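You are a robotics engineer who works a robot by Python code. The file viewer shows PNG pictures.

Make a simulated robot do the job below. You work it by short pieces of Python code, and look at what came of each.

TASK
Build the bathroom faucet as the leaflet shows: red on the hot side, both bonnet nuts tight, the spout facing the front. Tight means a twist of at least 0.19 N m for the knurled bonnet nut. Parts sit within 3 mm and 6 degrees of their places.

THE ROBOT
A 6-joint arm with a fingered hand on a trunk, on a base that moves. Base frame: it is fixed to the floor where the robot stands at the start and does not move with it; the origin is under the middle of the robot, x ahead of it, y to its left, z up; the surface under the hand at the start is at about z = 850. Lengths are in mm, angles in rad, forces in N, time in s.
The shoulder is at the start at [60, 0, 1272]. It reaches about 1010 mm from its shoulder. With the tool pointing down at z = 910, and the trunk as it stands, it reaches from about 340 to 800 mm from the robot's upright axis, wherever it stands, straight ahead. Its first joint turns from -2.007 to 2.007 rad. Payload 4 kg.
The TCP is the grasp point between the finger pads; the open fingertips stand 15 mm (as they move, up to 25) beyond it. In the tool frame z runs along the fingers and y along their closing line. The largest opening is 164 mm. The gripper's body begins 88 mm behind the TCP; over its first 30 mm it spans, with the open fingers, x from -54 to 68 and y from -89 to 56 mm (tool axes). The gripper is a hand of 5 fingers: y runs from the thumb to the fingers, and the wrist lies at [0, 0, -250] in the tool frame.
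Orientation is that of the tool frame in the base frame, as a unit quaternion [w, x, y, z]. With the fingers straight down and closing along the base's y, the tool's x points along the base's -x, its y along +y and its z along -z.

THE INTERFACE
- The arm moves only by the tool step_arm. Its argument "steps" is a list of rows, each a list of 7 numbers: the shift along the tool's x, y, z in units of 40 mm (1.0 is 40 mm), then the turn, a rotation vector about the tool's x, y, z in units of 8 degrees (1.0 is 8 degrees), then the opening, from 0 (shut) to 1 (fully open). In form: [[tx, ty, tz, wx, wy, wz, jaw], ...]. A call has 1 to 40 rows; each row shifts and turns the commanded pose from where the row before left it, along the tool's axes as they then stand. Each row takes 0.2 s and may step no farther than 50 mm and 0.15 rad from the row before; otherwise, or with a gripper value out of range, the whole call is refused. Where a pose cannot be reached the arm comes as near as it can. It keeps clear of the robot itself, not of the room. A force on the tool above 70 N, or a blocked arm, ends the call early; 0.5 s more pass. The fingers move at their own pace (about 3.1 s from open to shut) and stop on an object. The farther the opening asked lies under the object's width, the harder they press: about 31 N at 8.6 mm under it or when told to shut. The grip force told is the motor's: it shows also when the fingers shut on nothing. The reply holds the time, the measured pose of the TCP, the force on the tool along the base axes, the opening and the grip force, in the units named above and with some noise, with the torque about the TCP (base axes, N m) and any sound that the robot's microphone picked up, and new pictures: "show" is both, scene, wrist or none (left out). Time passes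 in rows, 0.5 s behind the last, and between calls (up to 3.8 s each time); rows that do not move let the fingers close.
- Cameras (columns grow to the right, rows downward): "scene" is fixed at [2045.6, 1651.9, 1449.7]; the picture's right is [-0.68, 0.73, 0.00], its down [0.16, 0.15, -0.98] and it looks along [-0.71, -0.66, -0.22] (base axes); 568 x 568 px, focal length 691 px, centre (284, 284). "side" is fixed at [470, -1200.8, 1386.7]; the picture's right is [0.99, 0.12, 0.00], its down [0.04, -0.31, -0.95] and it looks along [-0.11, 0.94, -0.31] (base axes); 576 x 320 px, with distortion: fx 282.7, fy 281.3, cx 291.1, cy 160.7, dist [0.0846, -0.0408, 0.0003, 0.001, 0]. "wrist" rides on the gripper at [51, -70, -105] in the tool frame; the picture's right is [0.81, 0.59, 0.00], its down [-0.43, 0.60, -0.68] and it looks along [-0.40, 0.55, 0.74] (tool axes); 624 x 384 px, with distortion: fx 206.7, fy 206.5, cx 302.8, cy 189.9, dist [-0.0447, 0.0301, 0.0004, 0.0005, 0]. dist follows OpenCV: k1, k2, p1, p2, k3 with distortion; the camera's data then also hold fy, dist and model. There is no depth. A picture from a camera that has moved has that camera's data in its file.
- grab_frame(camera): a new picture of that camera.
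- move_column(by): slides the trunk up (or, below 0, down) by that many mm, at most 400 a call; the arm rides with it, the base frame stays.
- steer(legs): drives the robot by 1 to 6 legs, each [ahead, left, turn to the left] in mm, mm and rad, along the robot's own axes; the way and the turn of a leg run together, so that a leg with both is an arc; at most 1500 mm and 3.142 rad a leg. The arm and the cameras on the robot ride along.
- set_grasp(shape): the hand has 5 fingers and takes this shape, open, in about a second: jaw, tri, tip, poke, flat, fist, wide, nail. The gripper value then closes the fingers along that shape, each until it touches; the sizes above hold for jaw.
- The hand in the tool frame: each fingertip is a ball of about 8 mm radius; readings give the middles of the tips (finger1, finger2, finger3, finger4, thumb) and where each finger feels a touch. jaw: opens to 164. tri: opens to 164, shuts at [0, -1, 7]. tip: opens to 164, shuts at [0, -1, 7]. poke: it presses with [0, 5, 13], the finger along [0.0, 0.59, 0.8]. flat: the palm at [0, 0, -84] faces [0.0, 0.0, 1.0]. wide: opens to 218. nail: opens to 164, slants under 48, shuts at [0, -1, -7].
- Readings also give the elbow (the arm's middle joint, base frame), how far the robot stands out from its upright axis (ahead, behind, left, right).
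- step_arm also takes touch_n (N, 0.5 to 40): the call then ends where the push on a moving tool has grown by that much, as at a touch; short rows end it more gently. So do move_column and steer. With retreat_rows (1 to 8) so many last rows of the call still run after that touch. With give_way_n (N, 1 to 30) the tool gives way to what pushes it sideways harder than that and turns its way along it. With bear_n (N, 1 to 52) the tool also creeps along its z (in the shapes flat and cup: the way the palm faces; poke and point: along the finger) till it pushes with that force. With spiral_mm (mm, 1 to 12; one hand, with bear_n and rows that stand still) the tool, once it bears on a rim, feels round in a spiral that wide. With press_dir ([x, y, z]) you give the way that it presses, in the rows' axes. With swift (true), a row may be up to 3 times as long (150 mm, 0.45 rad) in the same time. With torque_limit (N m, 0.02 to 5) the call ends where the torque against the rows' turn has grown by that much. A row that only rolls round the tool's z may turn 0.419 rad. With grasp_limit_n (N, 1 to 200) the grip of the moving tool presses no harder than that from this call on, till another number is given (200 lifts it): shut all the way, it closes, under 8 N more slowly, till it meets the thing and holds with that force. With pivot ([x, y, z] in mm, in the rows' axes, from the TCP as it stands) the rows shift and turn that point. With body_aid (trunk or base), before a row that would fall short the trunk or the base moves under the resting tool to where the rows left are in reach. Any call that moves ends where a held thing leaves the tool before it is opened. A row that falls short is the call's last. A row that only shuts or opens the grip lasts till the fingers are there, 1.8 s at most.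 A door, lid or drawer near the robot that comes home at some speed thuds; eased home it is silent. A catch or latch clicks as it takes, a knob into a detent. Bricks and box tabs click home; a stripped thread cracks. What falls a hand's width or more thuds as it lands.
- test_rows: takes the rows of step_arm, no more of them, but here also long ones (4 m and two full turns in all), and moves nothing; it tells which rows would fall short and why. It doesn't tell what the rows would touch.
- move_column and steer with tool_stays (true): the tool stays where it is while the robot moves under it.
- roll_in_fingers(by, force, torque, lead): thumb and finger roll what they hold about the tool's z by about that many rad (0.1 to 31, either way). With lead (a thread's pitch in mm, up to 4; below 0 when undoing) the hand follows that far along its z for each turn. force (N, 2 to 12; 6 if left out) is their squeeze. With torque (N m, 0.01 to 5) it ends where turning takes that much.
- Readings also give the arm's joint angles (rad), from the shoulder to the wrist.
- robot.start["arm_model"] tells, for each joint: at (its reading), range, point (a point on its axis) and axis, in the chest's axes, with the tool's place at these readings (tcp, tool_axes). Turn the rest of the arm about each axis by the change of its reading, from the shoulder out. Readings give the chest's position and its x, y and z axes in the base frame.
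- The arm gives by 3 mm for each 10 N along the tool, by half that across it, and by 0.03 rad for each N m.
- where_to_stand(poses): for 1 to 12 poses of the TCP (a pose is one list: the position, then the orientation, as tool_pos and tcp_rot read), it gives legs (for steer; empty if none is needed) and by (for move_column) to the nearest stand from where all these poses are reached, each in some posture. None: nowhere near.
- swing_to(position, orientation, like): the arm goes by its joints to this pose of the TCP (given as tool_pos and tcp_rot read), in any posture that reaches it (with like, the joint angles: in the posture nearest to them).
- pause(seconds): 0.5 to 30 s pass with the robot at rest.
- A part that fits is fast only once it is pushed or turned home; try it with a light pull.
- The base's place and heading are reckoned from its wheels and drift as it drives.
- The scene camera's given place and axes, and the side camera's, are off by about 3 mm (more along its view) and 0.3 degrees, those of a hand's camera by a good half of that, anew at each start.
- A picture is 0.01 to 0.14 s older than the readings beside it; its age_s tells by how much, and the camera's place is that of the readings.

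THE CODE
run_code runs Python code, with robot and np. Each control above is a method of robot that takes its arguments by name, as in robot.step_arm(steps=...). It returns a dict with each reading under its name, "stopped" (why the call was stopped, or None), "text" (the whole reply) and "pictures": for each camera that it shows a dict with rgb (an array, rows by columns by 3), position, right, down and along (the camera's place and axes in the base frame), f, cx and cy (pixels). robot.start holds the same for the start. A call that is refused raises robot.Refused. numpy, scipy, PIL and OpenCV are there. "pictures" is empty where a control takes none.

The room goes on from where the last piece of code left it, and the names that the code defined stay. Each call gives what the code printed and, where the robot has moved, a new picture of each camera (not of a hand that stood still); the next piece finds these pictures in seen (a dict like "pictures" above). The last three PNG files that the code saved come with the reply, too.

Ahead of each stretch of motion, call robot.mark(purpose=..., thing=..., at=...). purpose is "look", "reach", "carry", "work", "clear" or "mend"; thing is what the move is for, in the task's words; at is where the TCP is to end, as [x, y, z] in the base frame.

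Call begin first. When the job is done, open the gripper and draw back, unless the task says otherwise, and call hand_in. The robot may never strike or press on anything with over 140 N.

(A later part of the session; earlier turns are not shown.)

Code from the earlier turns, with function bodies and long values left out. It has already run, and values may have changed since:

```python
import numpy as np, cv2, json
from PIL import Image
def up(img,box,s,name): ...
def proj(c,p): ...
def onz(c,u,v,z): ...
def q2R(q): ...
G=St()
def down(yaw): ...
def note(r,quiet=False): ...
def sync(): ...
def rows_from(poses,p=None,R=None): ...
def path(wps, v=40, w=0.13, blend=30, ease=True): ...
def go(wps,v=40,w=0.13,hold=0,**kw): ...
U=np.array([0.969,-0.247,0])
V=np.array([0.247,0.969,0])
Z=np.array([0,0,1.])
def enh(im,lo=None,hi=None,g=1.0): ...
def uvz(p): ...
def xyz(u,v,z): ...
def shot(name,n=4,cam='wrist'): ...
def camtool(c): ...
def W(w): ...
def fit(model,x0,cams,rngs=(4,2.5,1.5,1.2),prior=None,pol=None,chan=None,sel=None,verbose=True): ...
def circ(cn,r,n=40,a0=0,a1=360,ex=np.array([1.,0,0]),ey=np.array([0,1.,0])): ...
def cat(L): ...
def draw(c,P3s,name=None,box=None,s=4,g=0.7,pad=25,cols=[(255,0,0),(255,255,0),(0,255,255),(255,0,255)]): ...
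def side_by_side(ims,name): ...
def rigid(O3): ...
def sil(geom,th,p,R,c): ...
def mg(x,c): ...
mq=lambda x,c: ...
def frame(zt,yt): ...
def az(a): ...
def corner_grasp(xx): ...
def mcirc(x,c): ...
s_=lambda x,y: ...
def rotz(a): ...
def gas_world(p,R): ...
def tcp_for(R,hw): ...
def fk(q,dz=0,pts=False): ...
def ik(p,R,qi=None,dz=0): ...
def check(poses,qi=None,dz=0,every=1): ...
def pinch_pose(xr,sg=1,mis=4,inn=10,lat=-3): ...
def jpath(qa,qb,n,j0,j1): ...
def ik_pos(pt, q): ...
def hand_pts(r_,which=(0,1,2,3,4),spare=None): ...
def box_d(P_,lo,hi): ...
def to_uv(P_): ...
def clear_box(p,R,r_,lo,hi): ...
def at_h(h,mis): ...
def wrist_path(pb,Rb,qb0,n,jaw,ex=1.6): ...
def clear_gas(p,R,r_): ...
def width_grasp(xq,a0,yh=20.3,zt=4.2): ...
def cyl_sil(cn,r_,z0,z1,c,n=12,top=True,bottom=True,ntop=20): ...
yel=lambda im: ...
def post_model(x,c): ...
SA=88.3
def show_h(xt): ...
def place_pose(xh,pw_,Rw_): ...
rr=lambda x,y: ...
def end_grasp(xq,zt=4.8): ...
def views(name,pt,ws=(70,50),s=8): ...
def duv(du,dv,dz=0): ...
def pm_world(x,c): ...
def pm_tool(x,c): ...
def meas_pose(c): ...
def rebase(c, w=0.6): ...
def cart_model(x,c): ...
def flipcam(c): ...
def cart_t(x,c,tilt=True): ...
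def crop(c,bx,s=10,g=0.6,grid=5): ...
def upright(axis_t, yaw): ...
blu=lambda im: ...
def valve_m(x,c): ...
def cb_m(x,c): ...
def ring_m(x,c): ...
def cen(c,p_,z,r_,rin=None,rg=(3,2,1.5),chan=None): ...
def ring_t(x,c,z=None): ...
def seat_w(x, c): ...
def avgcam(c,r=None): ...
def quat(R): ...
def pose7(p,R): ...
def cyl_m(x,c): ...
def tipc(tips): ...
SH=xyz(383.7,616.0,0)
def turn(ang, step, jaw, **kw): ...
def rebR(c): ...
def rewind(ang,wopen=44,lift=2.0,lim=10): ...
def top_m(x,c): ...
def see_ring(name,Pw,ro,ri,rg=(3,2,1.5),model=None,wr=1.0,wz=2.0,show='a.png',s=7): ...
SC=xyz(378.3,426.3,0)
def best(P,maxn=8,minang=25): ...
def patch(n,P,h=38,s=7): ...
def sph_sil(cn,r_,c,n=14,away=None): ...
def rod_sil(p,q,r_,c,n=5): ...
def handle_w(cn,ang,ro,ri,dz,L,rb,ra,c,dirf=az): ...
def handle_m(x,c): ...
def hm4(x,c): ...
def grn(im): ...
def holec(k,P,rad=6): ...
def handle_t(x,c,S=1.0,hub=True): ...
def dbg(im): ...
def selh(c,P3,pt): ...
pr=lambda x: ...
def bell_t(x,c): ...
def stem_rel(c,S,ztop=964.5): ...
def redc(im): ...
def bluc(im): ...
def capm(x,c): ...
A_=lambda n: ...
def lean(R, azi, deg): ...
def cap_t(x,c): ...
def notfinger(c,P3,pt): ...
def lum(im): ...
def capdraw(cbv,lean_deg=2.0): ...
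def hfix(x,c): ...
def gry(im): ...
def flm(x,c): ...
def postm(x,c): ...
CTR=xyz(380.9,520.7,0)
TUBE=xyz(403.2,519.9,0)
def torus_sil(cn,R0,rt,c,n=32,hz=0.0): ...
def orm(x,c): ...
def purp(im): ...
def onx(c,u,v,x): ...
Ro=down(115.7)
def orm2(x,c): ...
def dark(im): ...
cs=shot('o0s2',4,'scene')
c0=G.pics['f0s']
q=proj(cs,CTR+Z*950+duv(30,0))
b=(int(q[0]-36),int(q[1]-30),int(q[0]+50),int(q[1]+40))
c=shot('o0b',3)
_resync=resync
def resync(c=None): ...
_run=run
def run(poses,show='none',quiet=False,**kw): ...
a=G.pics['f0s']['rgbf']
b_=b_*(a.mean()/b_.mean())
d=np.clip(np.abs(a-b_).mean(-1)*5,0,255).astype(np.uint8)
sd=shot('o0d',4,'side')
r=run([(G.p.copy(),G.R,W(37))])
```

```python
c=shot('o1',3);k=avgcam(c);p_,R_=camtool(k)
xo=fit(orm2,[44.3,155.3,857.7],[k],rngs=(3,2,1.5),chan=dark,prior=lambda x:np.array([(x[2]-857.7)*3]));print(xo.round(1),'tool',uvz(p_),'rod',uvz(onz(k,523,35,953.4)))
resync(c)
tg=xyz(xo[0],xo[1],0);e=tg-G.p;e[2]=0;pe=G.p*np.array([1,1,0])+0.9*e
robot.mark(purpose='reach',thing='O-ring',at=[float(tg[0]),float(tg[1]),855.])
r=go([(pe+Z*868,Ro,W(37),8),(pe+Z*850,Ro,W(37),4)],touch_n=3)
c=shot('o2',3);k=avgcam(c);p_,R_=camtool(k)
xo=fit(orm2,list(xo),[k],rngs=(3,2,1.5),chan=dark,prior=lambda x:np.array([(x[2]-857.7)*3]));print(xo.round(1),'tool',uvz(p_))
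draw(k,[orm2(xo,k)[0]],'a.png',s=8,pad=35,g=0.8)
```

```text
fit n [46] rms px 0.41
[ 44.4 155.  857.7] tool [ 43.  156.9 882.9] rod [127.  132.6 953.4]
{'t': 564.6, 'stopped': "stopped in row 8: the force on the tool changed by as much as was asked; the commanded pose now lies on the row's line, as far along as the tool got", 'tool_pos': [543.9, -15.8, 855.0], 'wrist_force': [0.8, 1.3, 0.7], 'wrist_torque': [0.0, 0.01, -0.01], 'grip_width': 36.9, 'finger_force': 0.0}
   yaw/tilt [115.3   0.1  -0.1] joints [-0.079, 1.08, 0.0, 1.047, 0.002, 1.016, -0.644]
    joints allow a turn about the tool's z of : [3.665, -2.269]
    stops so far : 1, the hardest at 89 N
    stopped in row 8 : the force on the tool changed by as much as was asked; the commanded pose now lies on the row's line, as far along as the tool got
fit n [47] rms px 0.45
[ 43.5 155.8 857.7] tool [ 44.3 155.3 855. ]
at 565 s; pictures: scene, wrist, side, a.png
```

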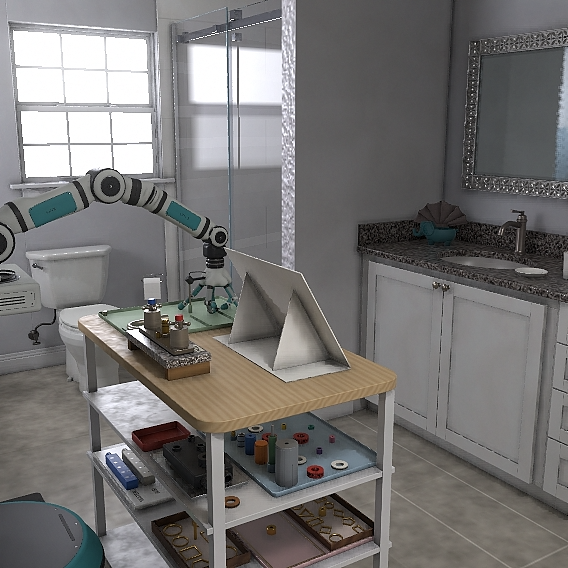

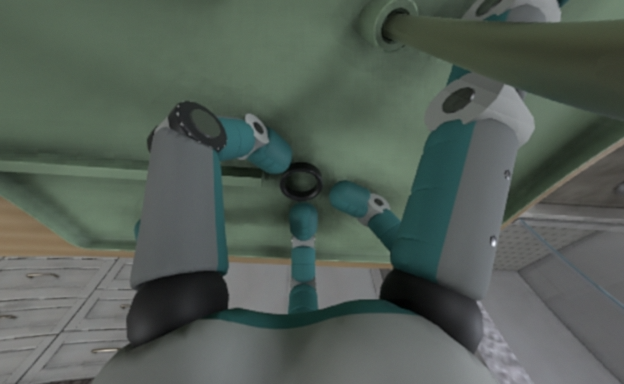

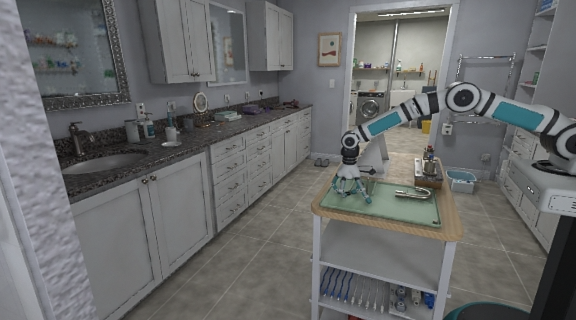

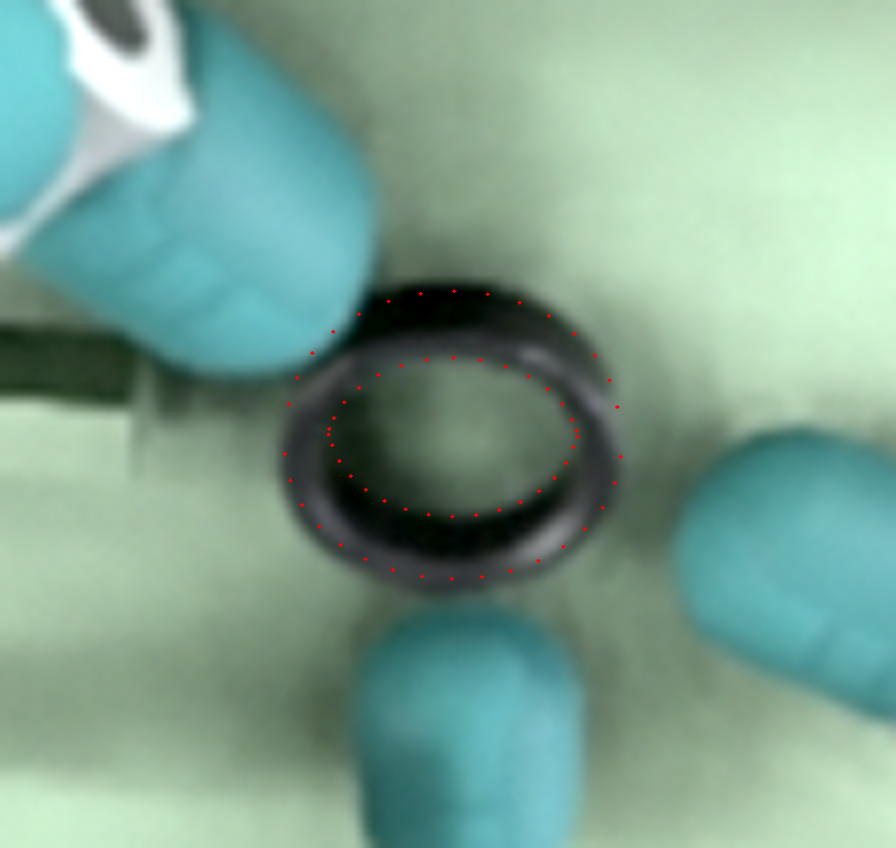

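```python
r=note(robot.step_arm(steps=[[0,0,0,0,0,0,W(37)],[0,0,0,0,0,0,0],[0,0,0,0,0,0,0]],bear_n=3,grasp_limit_n=5,show='none'));G.j=0
print(r['fingertips']);sync();G.R=Ro
robot.mark(purpose='carry',thing='O-ring',at=[float(CTR[0]),float(CTR[1]),926.])
r=run([(G.p+Z*z_,Ro,0) for z_ in (5,13,21,29)])
print(r['fingertips'])
c=shot('o3',2);f_=flipcam(c)
def or_t(x,c): return torus_sil(np.array(x[:3]),11.75,1.7,c,hz=1.8)
yr=fit(or_t,[0,0,3.5],[f_],rngs=(3,2,1.5),chan=dark,prior=lambda x:np.array([(x[2]-3.5)*2]));print(yr.round(2))
side_by_side([crop(G.pics['o2'],(272,150,335,210),s=11,g=0.8),crop(c,(272,150,335,210),s=11,g=0.8)],'a.png')
```

```text
{'t': 565.9, 'stopped': None, 'tool_pos': [543.3, -15.7, 854.4], 'wrist_force': [0.9, -0.1, 2.5], 'wrist_torque': [0.02, -0.07, 0.01], 'grip_width': 25.8, 'finger_force': 4.6}
   yaw/tilt [115.3   0.1  -0.1] joints [-0.079, 1.082, 0.0, 1.044, 0.002, 1.016, -0.644]
    mean force : [-0.08, 0.07, 2.48]
    touch : [[109.6, -36.1, -0.1], [7.7, 11.2, -6.9], [-9.4, 11.4, -7.0], [-108.5, -35.4, -0.7], [-0.8, -14.1, -6.7]]
    joints allow a turn about the tool's z of : [3.665, -2.269]
    stops so far : 1, the hardest at 89 N
[[109.5, -35.1, -7.0], [12.1, 16.3, -7.6], [-12.9, 16.6, -8.0], [-109.2, -35.1, -7.5], [0.5, -19.6, -7.7]]
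{'t': 567.1, 'stopped': None, 'tool_pos': [544.5, -16.5, 881.0], 'wrist_force': [0.4, -0.1, 0.3], 'wrist_torque': [-0.03, 0.0, 0.02], 'grip_width': 24.6, 'finger_force': 5.0}
   yaw/tilt [115.3   0.3  -0. ] joints [-0.079, 1.035, 0.0, 1.059, 0.002, 1.049, -0.644]
    touch : [None, [7.7, 11.0, -8.1], [-7.5, 11.5, -8.1], None, [-1.2, -13.0, -6.8]]
    joints allow a turn about the tool's z of : [3.665, -2.269]
    stops so far : 1, the hardest at 89 N
[[94.7, -31.0, 2.4], [12.1, 16.3, -7.6], [-12.9, 16.6, -8.0], [-99.1, -31.6, 0.1], [0.5, -19.4, -7.9]]
fit n [31] rms px 0.42
[-1.43 -2.63  3.67]
at 567 s; pictures: scene, wrist, side, a.png
```

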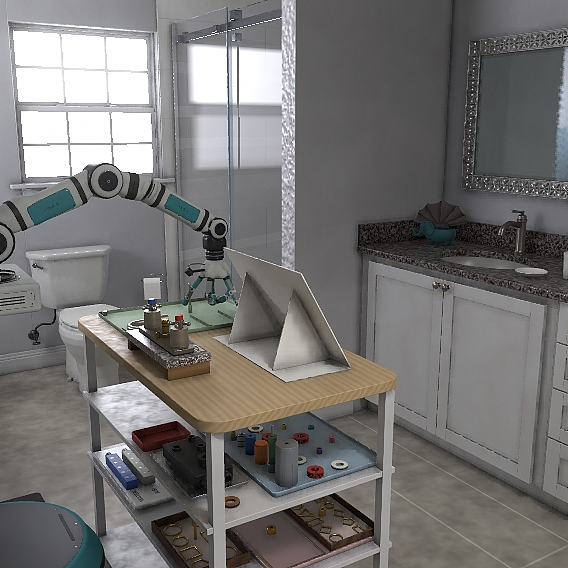

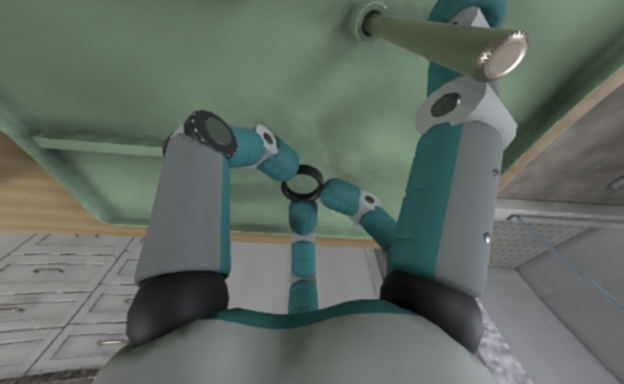

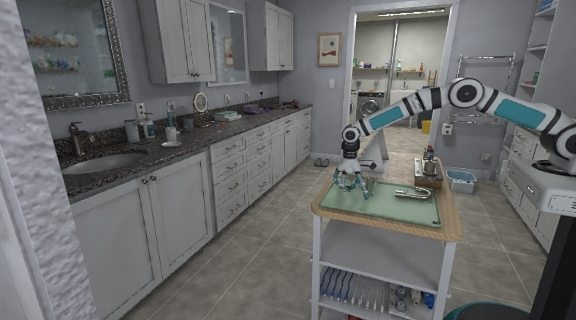

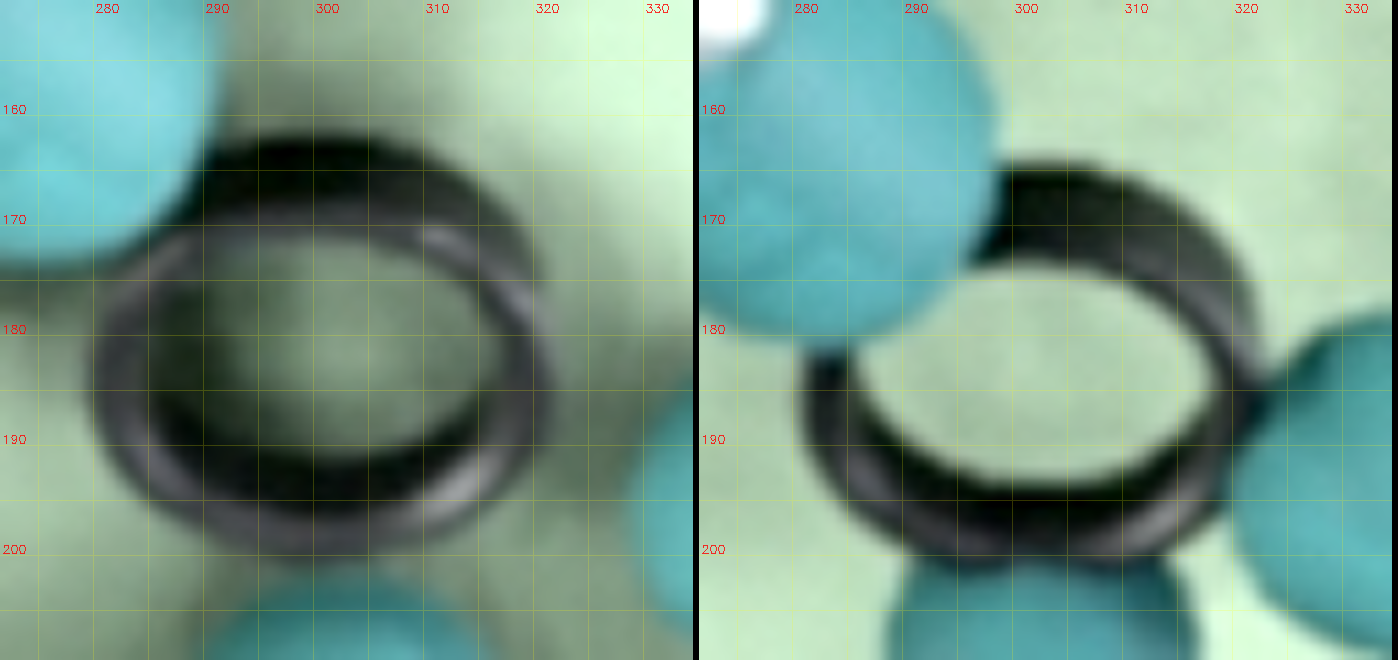

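```python
Rp=down(146)
ob=np.array([-0.6,1.3,-0.3])
tgp=CTR-Rp.apply(ob)*np.array([1,1,0]);pz=G.p*np.array([1,1,0])
ps=path([(pz+duv(2,2,976),Ro,0,30),(xyz(230,370,1020),down(135),0),(tgp+duv(-24,-20,1020),Rp,0),(tgp+Z*1005,Rp,0,22),(tgp+Z*977,Rp,0,13)])
print(len(ps),robot.test_rows(steps=rows_from(ps))['text'][:60])
r=run(ps)
c,cs=views('o4',CTR+Z*975+duv(30,0),ws=(40,28),s=13)
k=avgcam(c);p_,R_=camtool(k);f_=flipcam(c)
print('tool',uvz(p_),'ring bottom',uvz(p_+R_.apply(ob)))
draw(k,[postm([380.9,520.7,9.5,961.5],k)[0],torus_sil(p_+R_.apply([-0.6,1.3,-3.8]),11.75,1.7,k,hz=1.8)[0],circ(TUBE+Z*930,5.5,16)[0],circ(CTR+Z*923.5,15,24)[0]],'c.png',s=10,pad=10,g=0.8)
```

```text
20 every row is in reach
fingertips at the last pose, as now be
{'t': 572.0, 'stopped': None, 'tool_pos': [964.9, 257.5, 974.6], 'wrist_force': [0.8, -0.4, -0.9], 'wrist_torque': [-0.03, 0.0, 0.0], 'grip_width': 25.2, 'finger_force': 5.1}
   yaw/tilt [145.8  -0.   -0.1] joints [0.724, 0.361, 0.0, 1.953, -0.002, 0.826, -1.977]
    touch : [None, [6.8, 10.8, -8.5], [-8.5, 12.2, -8.4], None, [-0.1, -12.8, -8.3]]
    joints allow a turn about the tool's z of : [4.887, -1.047]
    stops so far : 1, the hardest at 89 N
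tool [384.7 523.4 975. ] ring bottom [383.7 522.4 975.3]
at 572 s; pictures: scene, wrist, side, a.png, b.png, c.png
```

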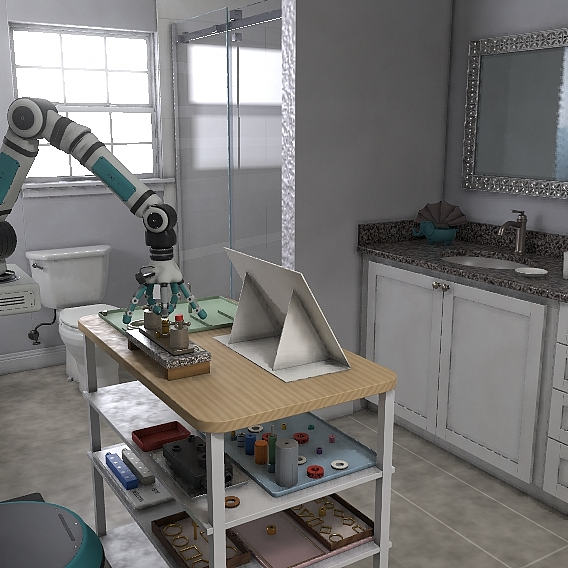

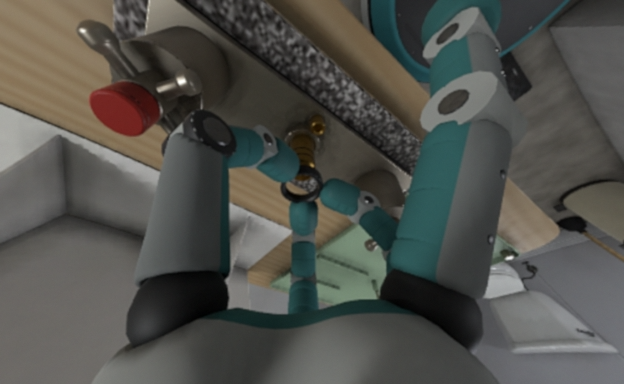

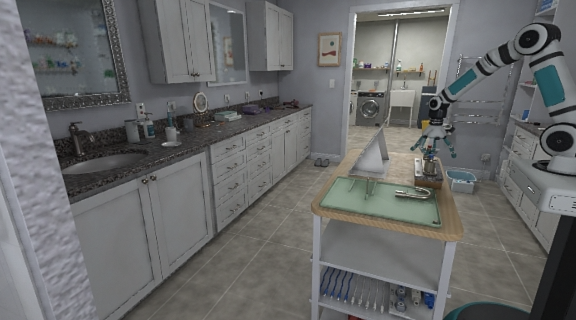

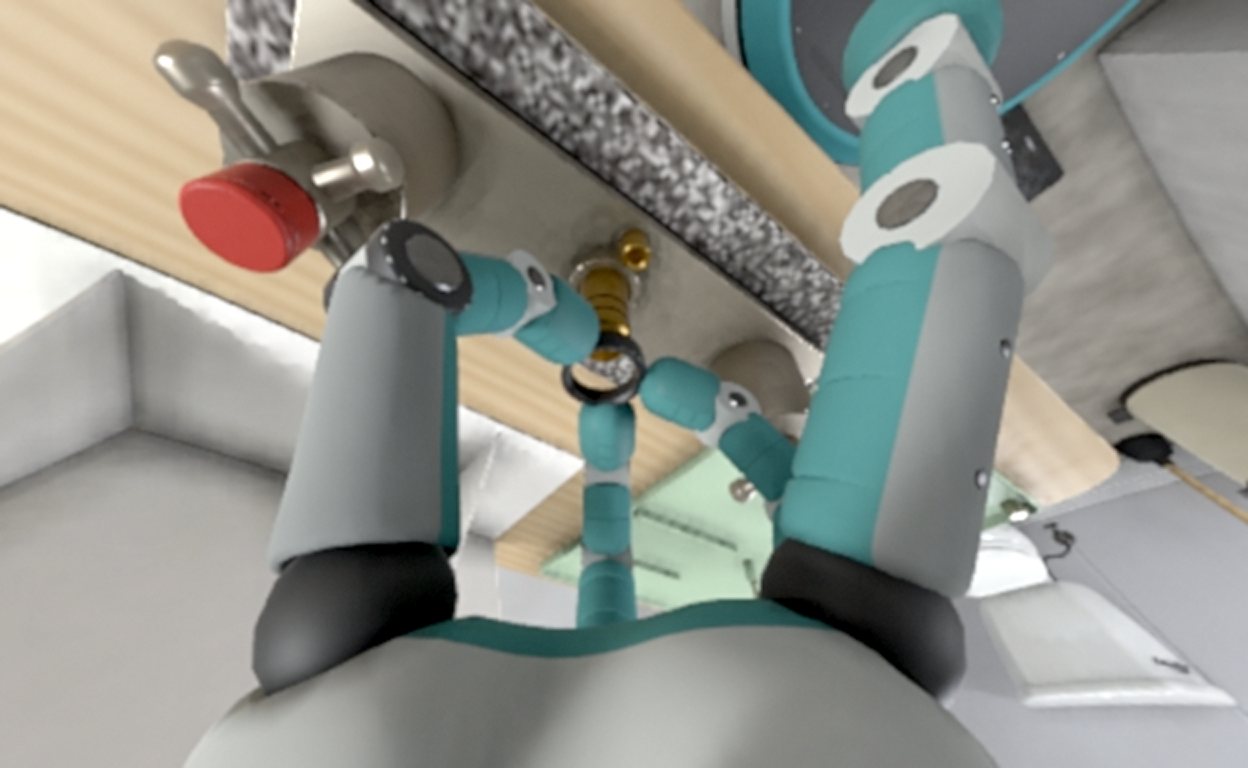

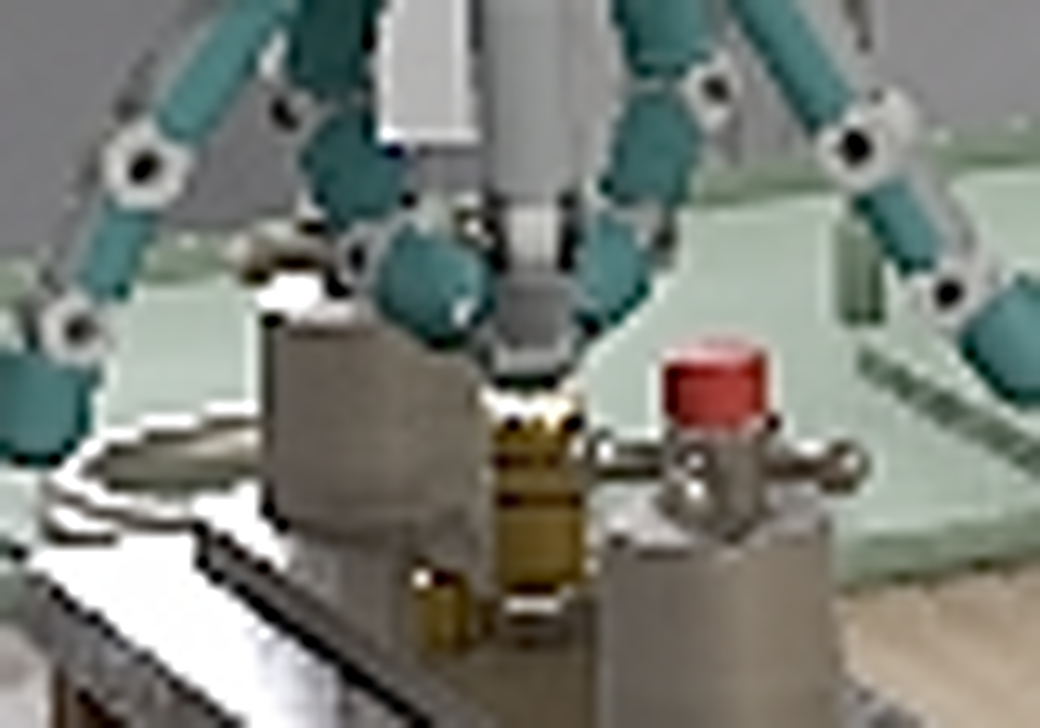

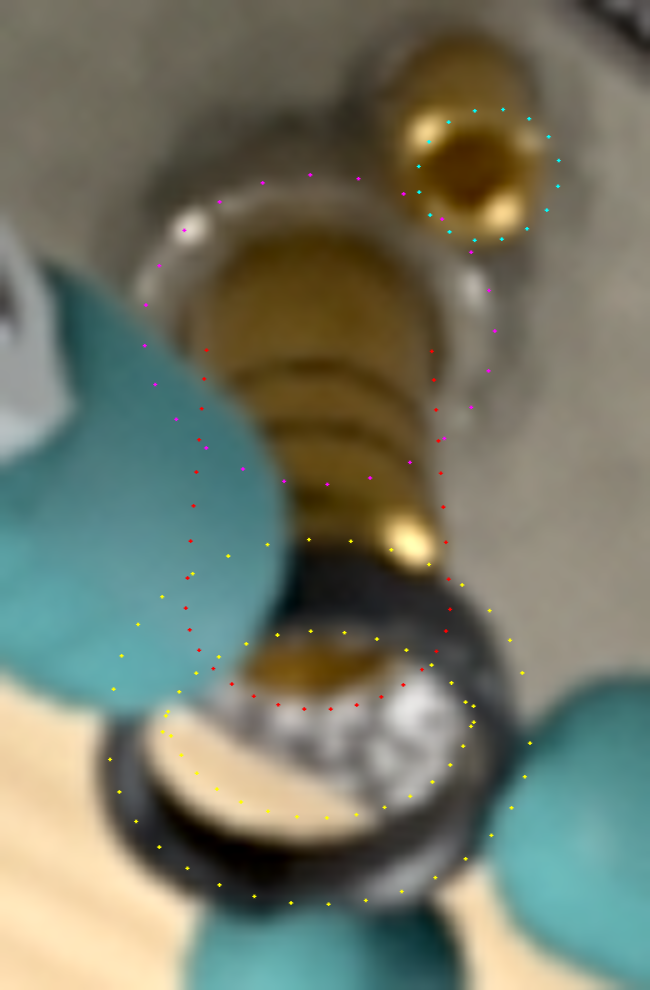

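```python
Sx=uvz(SH)
for px in [(95,37),(187,83)]:
    Q=onz(k,*px,974.7)-SH;print(np.degrees(np.arctan2(Q@V,Q@U)).round(1),np.hypot(Q@U,Q@V).round(1))
kf=A_('f3')
for px in [(100,36),(170,28),(207,106)]:
    Q=onz(kf,*px,974.7)-SH;print('before',np.degrees(np.arctan2(Q@V,Q@U)).round(1),np.hypot(Q@U,Q@V).round(1))
im1=draw(k,[hfix([Sx[0],Sx[1],982.5,47,10],k)[0],circ(SH+Z*964.5,22,30)[0],circ(SH+Z*914.5,22.3,30)[0],circ(SH+Z*995,9.7,30)[0]],None,box=(65,5,245,175),s=4,g=0.8)
im2=draw(kf,[hfix([Sx[0],Sx[1],982.5,SA,10],kf)[0],circ(SH+Z*964.5,22,30)[0],circ(SH+Z*914.5,22.3,30)[0],circ(SH+Z*995,9.7,30)[0]],None,box=(75,0,245,140),s=4,g=0.8)
side_by_side([im1,im2],'a.png')
```

```text
52.0 25.0
-38.5 24.0
before 83.3 24.7
before -1.2 24.7
before -92.1 25.1
at 572 s; pictures: a.png
```

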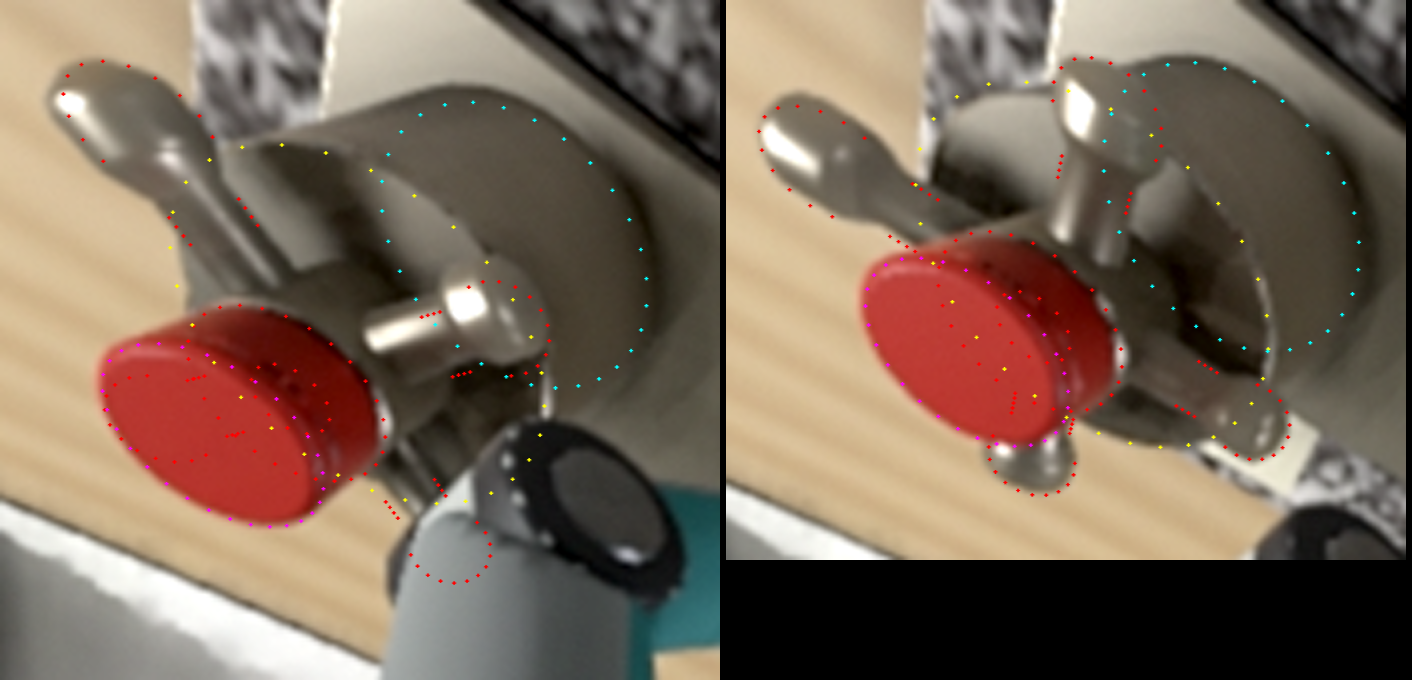

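```python
Sx=uvz(SC)
im1=draw(k,[hfix([Sx[0],Sx[1],982.5,SA,10],k)[0]],None,box=(345,175,425,265),s=8,g=0.8)
cs0=G.pics['f0s'];cs1=G.pics['o0s2'];b=(138,294,166,316)
side_by_side([im1,np.concatenate([crop(cs0,b,s=16,g=0.7,grid=10),crop(cs1,b,s=16,g=0.7,grid=10)],0)],'a.png')
Q=onz(k,370,245,974.7)-SC;print(np.degrees(np.arctan2(Q@V,Q@U)).round(1),np.hypot(Q@U,Q@V).round(1))
```

```text
178.3 24.6
at 572 s; pictures: a.png
```

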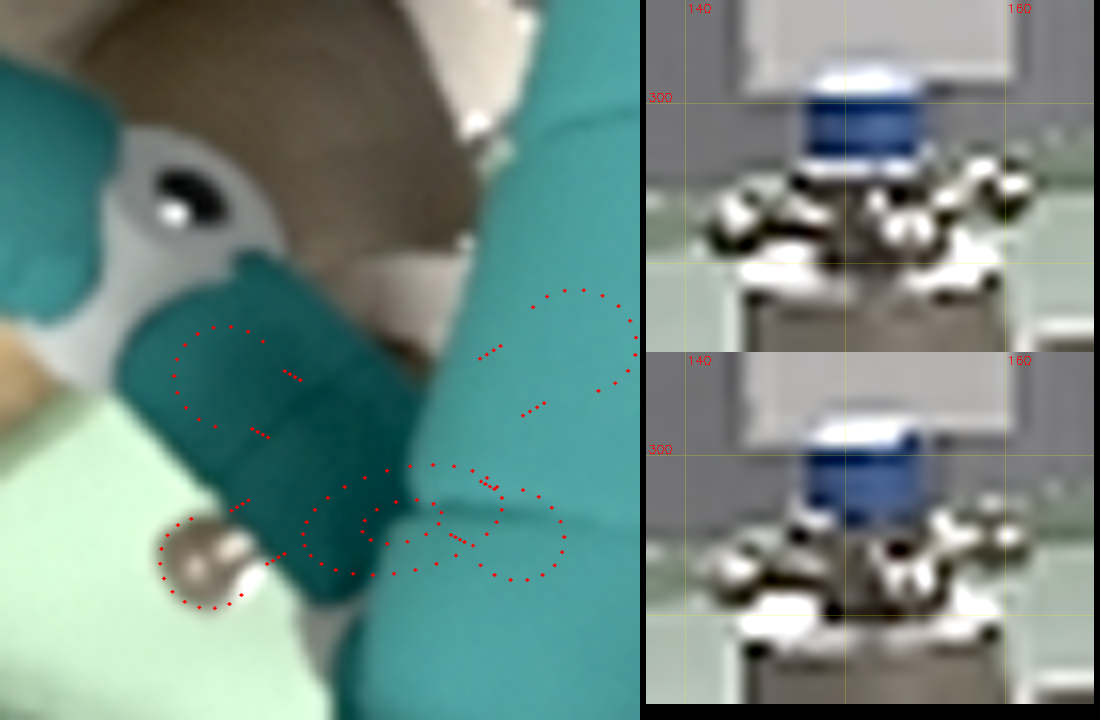

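```python
c=G.pics['o4'];resync(c)
p0=G.p*np.array([1,1,0])+duv(-2.0,-1.65)*0.95
r=go([(p0+Z*968,Rp,0,3),(p0+Z*956,Rp,0,3),(p0+Z*922,Rp,0,5)],touch_n=2)
print(uvz(G.p))
c,cs=views('o5',CTR+Z*950+duv(30,0),ws=(40,28),s=13)
Image.fromarray(crop(c,(262,135,350,235),s=9,g=0.7,grid=10)).save('a.png')
```

```text
{'t': 575.7, 'stopped': "stopped in row 15: the force on the tool changed by as much as was asked; the commanded pose now lies on the row's line, as far along as the tool got", 'tool_pos': [961.8, 254.9, 926.5], 'wrist_force': [0.2, 0.3, 0.7], 'wrist_torque': [0.02, -0.02, -0.01], 'grip_width': 24.5, 'finger_force': 5.1}
   yaw/tilt [145.8  -0.   -0.1] joints [0.716, 0.454, 0.0, 1.969, -0.002, 0.717, -1.969]
    touch : [None, [8.0, 9.7, -8.5], [-6.2, 11.0, -8.0], None, [-0.3, -13.4, -5.7]]
    joints allow a turn about the tool's z of : [4.887, -1.047]
    stops so far : 1, the hardest at 89 N
    stopped in row 15 : the force on the tool changed by as much as was asked; the commanded pose now lies on the row's line, as far along as the tool got
[382.1 520.4 926.5]
at 576 s; pictures: scene, wrist, side, b.png, a.png
```

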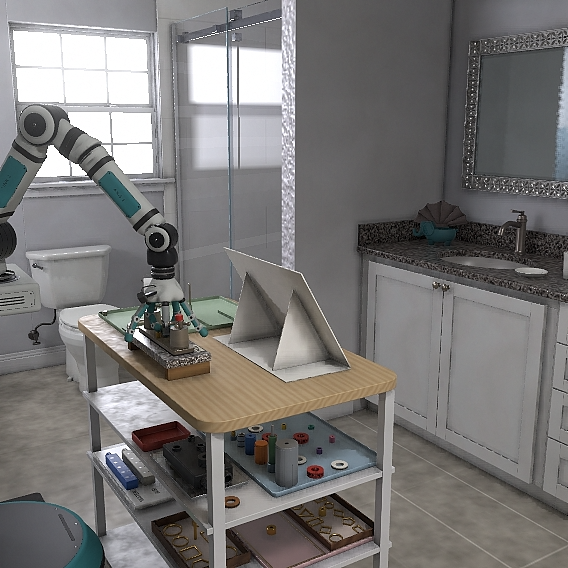

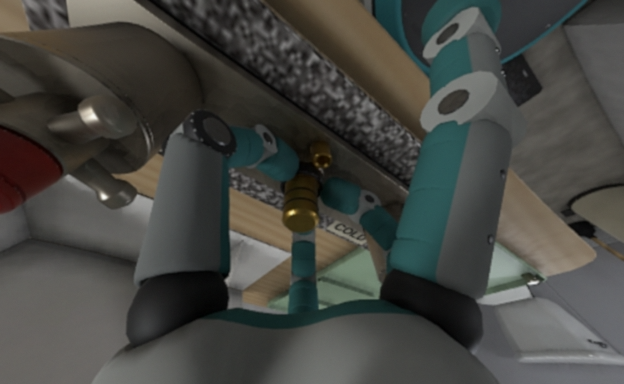

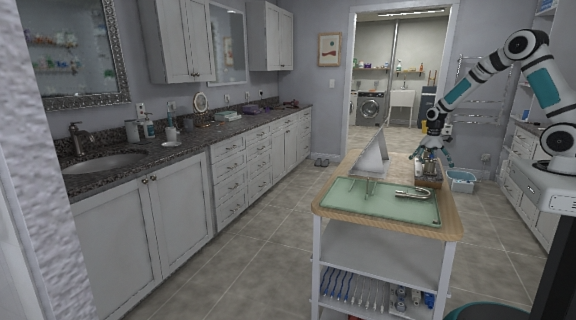

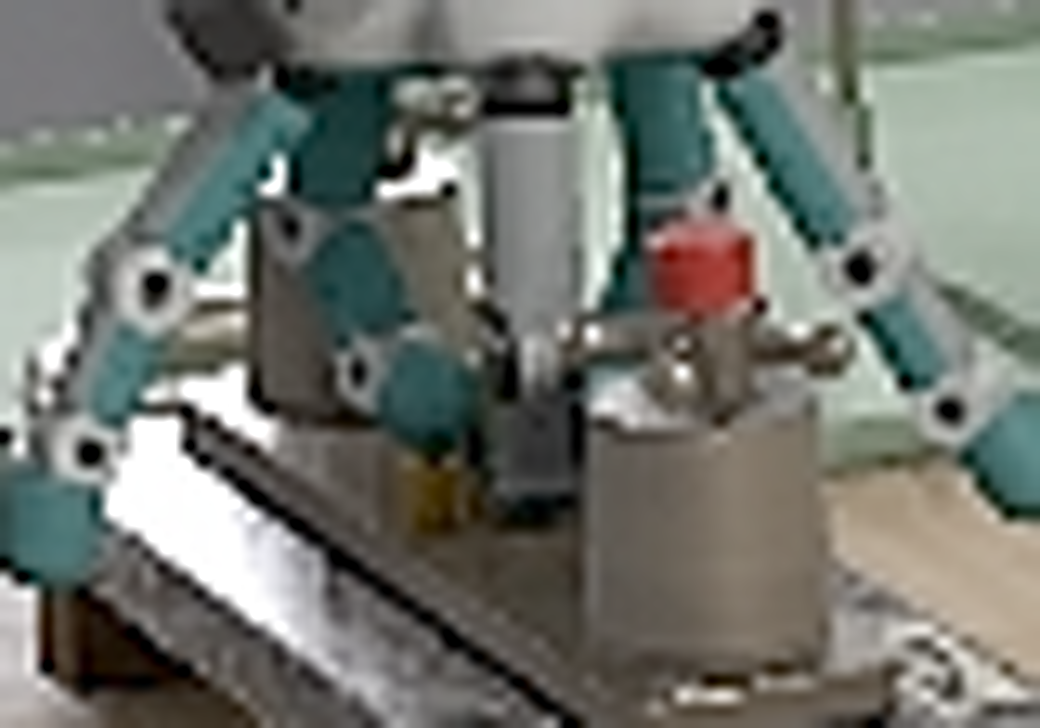

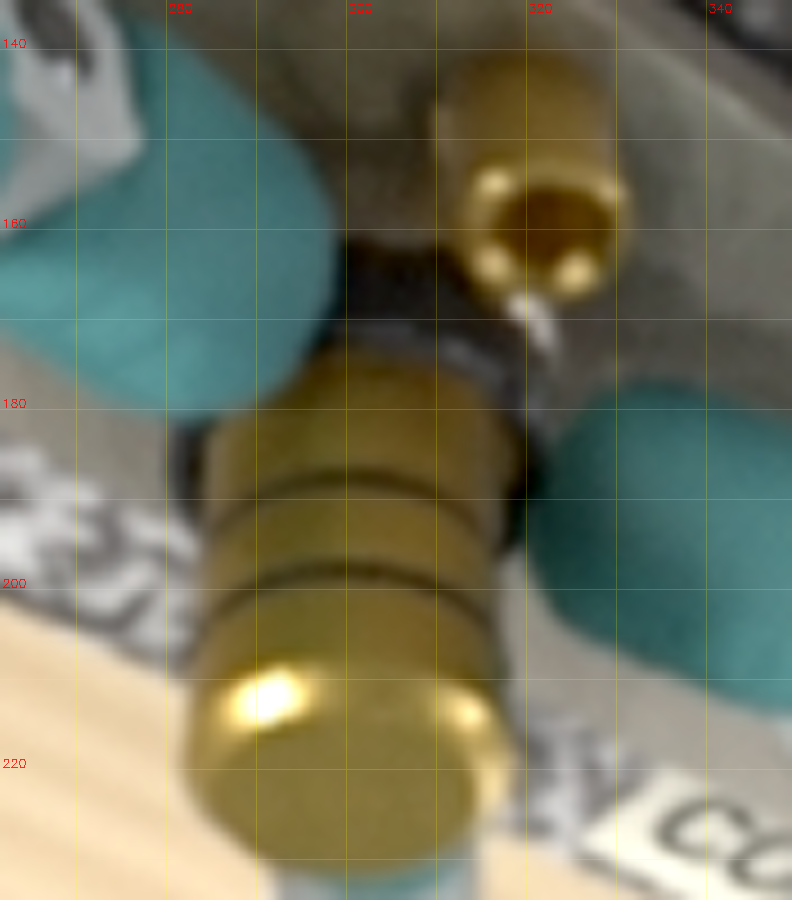

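```python
robot.mark(purpose='clear',thing='O-ring',at=[float(G.p[0]),float(G.p[1]),1020.])
r=run([(G.p.copy(),G.R,W(33))],grasp_limit_n=200,quiet=True);print(r['grip_width'],r.get('touch'),r['wrist_force'],uvz(r['tool_pos']))
assert r['grip_width']>29
c=shot('o6',3);resync(c);pz=G.p*np.array([1,1,0])
r=go([(pz+Z*975,Rp,W(33),14),(pz+Z*1020,Rp,W(33),24)])
assert not r['stopped']
c,cs=views('o7',CTR+Z*950+duv(30,0),ws=(40,28),s=13)
k=avgcam(c)
draw(k,[postm([380.9,520.7,9.5,961.5],k)[0],torus_sil(CTR+Z*927,11.75,1.7,k,hz=1.8)[0],circ(TUBE+Z*930,5.5,16)[0],circ(CTR+Z*923.5,15,24)[0]],'c.png',s=12,pad=10,g=0.8)
```

```text
32.4 None [0.7, 0.6, -0.7] [381.  519.8 925.2]
{'t': 579.0, 'stopped': None, 'tool_pos': [962.8, 256.3, 1021.6], 'wrist_force': [-0.8, 0.4, -0.5], 'wrist_torque': [0.0, -0.01, 0.01], 'grip_width': 32.4, 'finger_force': 0.0}
   yaw/tilt [146.3   0.1  -0.1] joints [0.719, 0.286, 0.0, 1.923, -0.002, 0.93, -1.981]
    joints allow a turn about the tool's z of : [4.887, -0.873]
    stops so far : 1, the hardest at 89 N
at 579 s; pictures: scene, wrist, side, a.png, b.png, c.png
```

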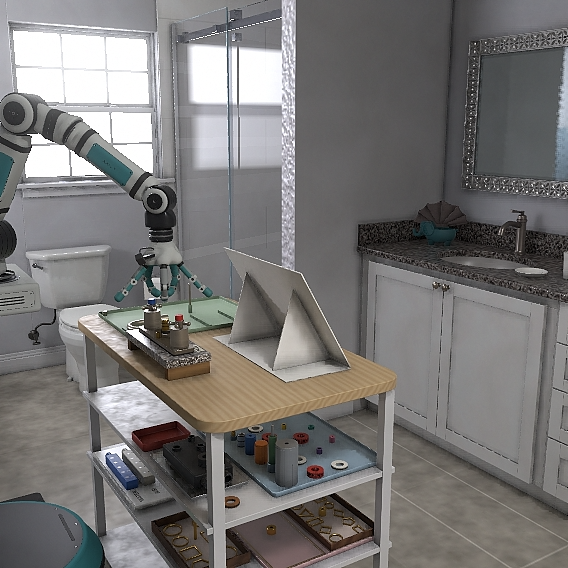

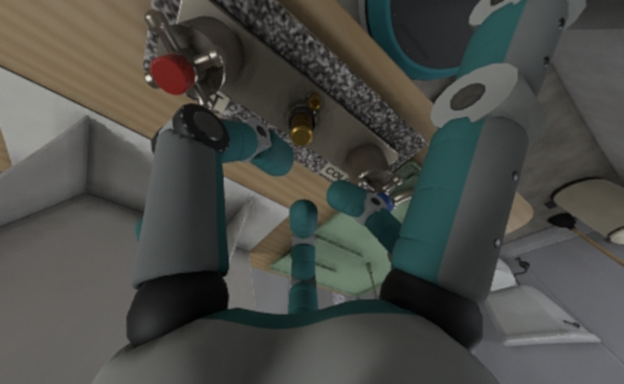

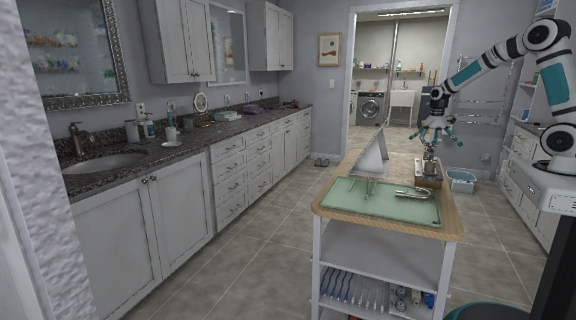

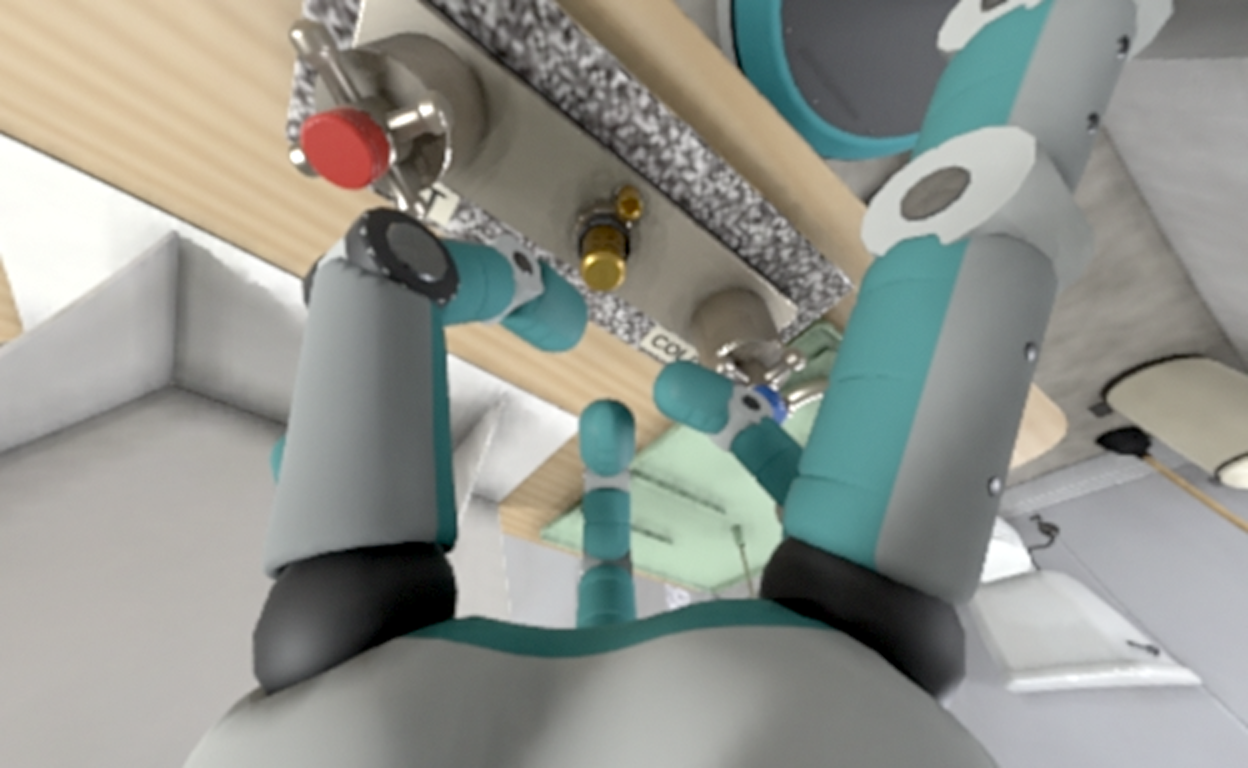

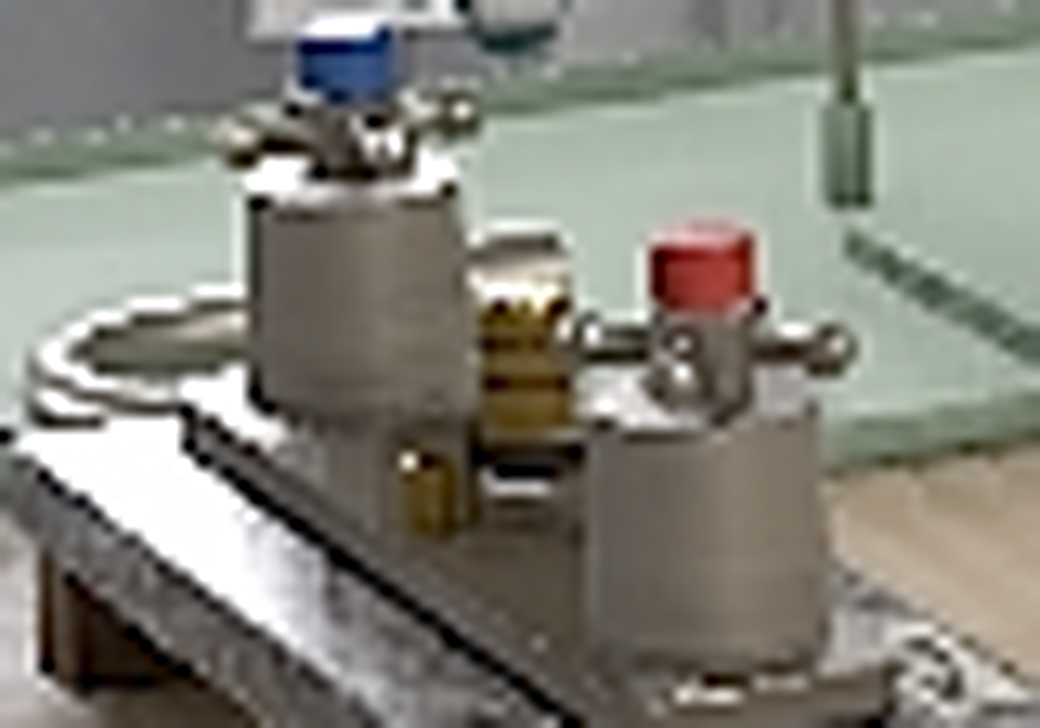

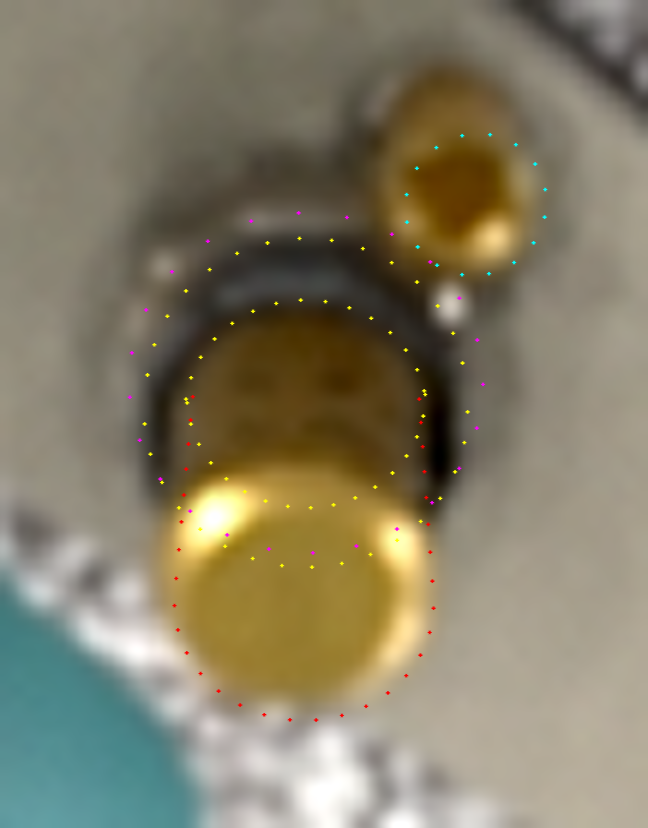

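```python
resync(c)
th=51.0;Rm=down(th-90+165.7);tg=SH+10.4*az(th)
robot.mark(purpose='mend',thing='cross handle',at=[float(tg[0]),float(tg[1]),982.])
r=note(robot.set_grasp(shape='tri'),True);G.j=1.0
ps=path([(tg+Z*1021,Rm,W(47),11)])+[(tg+Z*z_,Rm,W(47)) for z_ in (1018,1014)]
r=run(ps,grasp_limit_n=200);print(r['fingertips'])
c=shot('m10',3);k=avgcam(c);p_,R_=camtool(k);Sx=uvz(SH);print('tool',uvz(p_),uvz(tg))
draw(k,[hfix([Sx[0],Sx[1],982.5,th,10],k)[0],circ(SH+Z*964.5,22,30)[0],circ(SH+Z*995,9.7,30)[0],circ(SH+Z*914.5,24,30)[0]],'a.png',s=9,pad=14,g=0.8)
```

```text
{'t': 583.2, 'stopped': None, 'tool_pos': [993.2, 351.6, 1010.9], 'wrist_force': [-0.2, 0.9, 0.8], 'wrist_torque': [0.02, 0.02, -0.02], 'grip_width': 46.2, 'finger_force': 0.1}
   yaw/tilt [126.7   0.3   0.4] joints [0.864, 0.475, 0.0, 1.672, 0.007, 1.0, -1.785]
    joints allow a turn about the tool's z of : [4.712, -1.222]
    stops so far : 1, the hardest at 89 N
[[108.2, -35.1, -7.0], [16.9, 23.0, 6.0], [-17.4, 23.0, 4.5], [-110.8, -35.8, -9.7], [0.3, -28.5, 4.6]]
tool [ 390.   621.7 1011.6] [390.2 624.1   0. ]
at 583 s; pictures: scene, wrist, side, a.png
```

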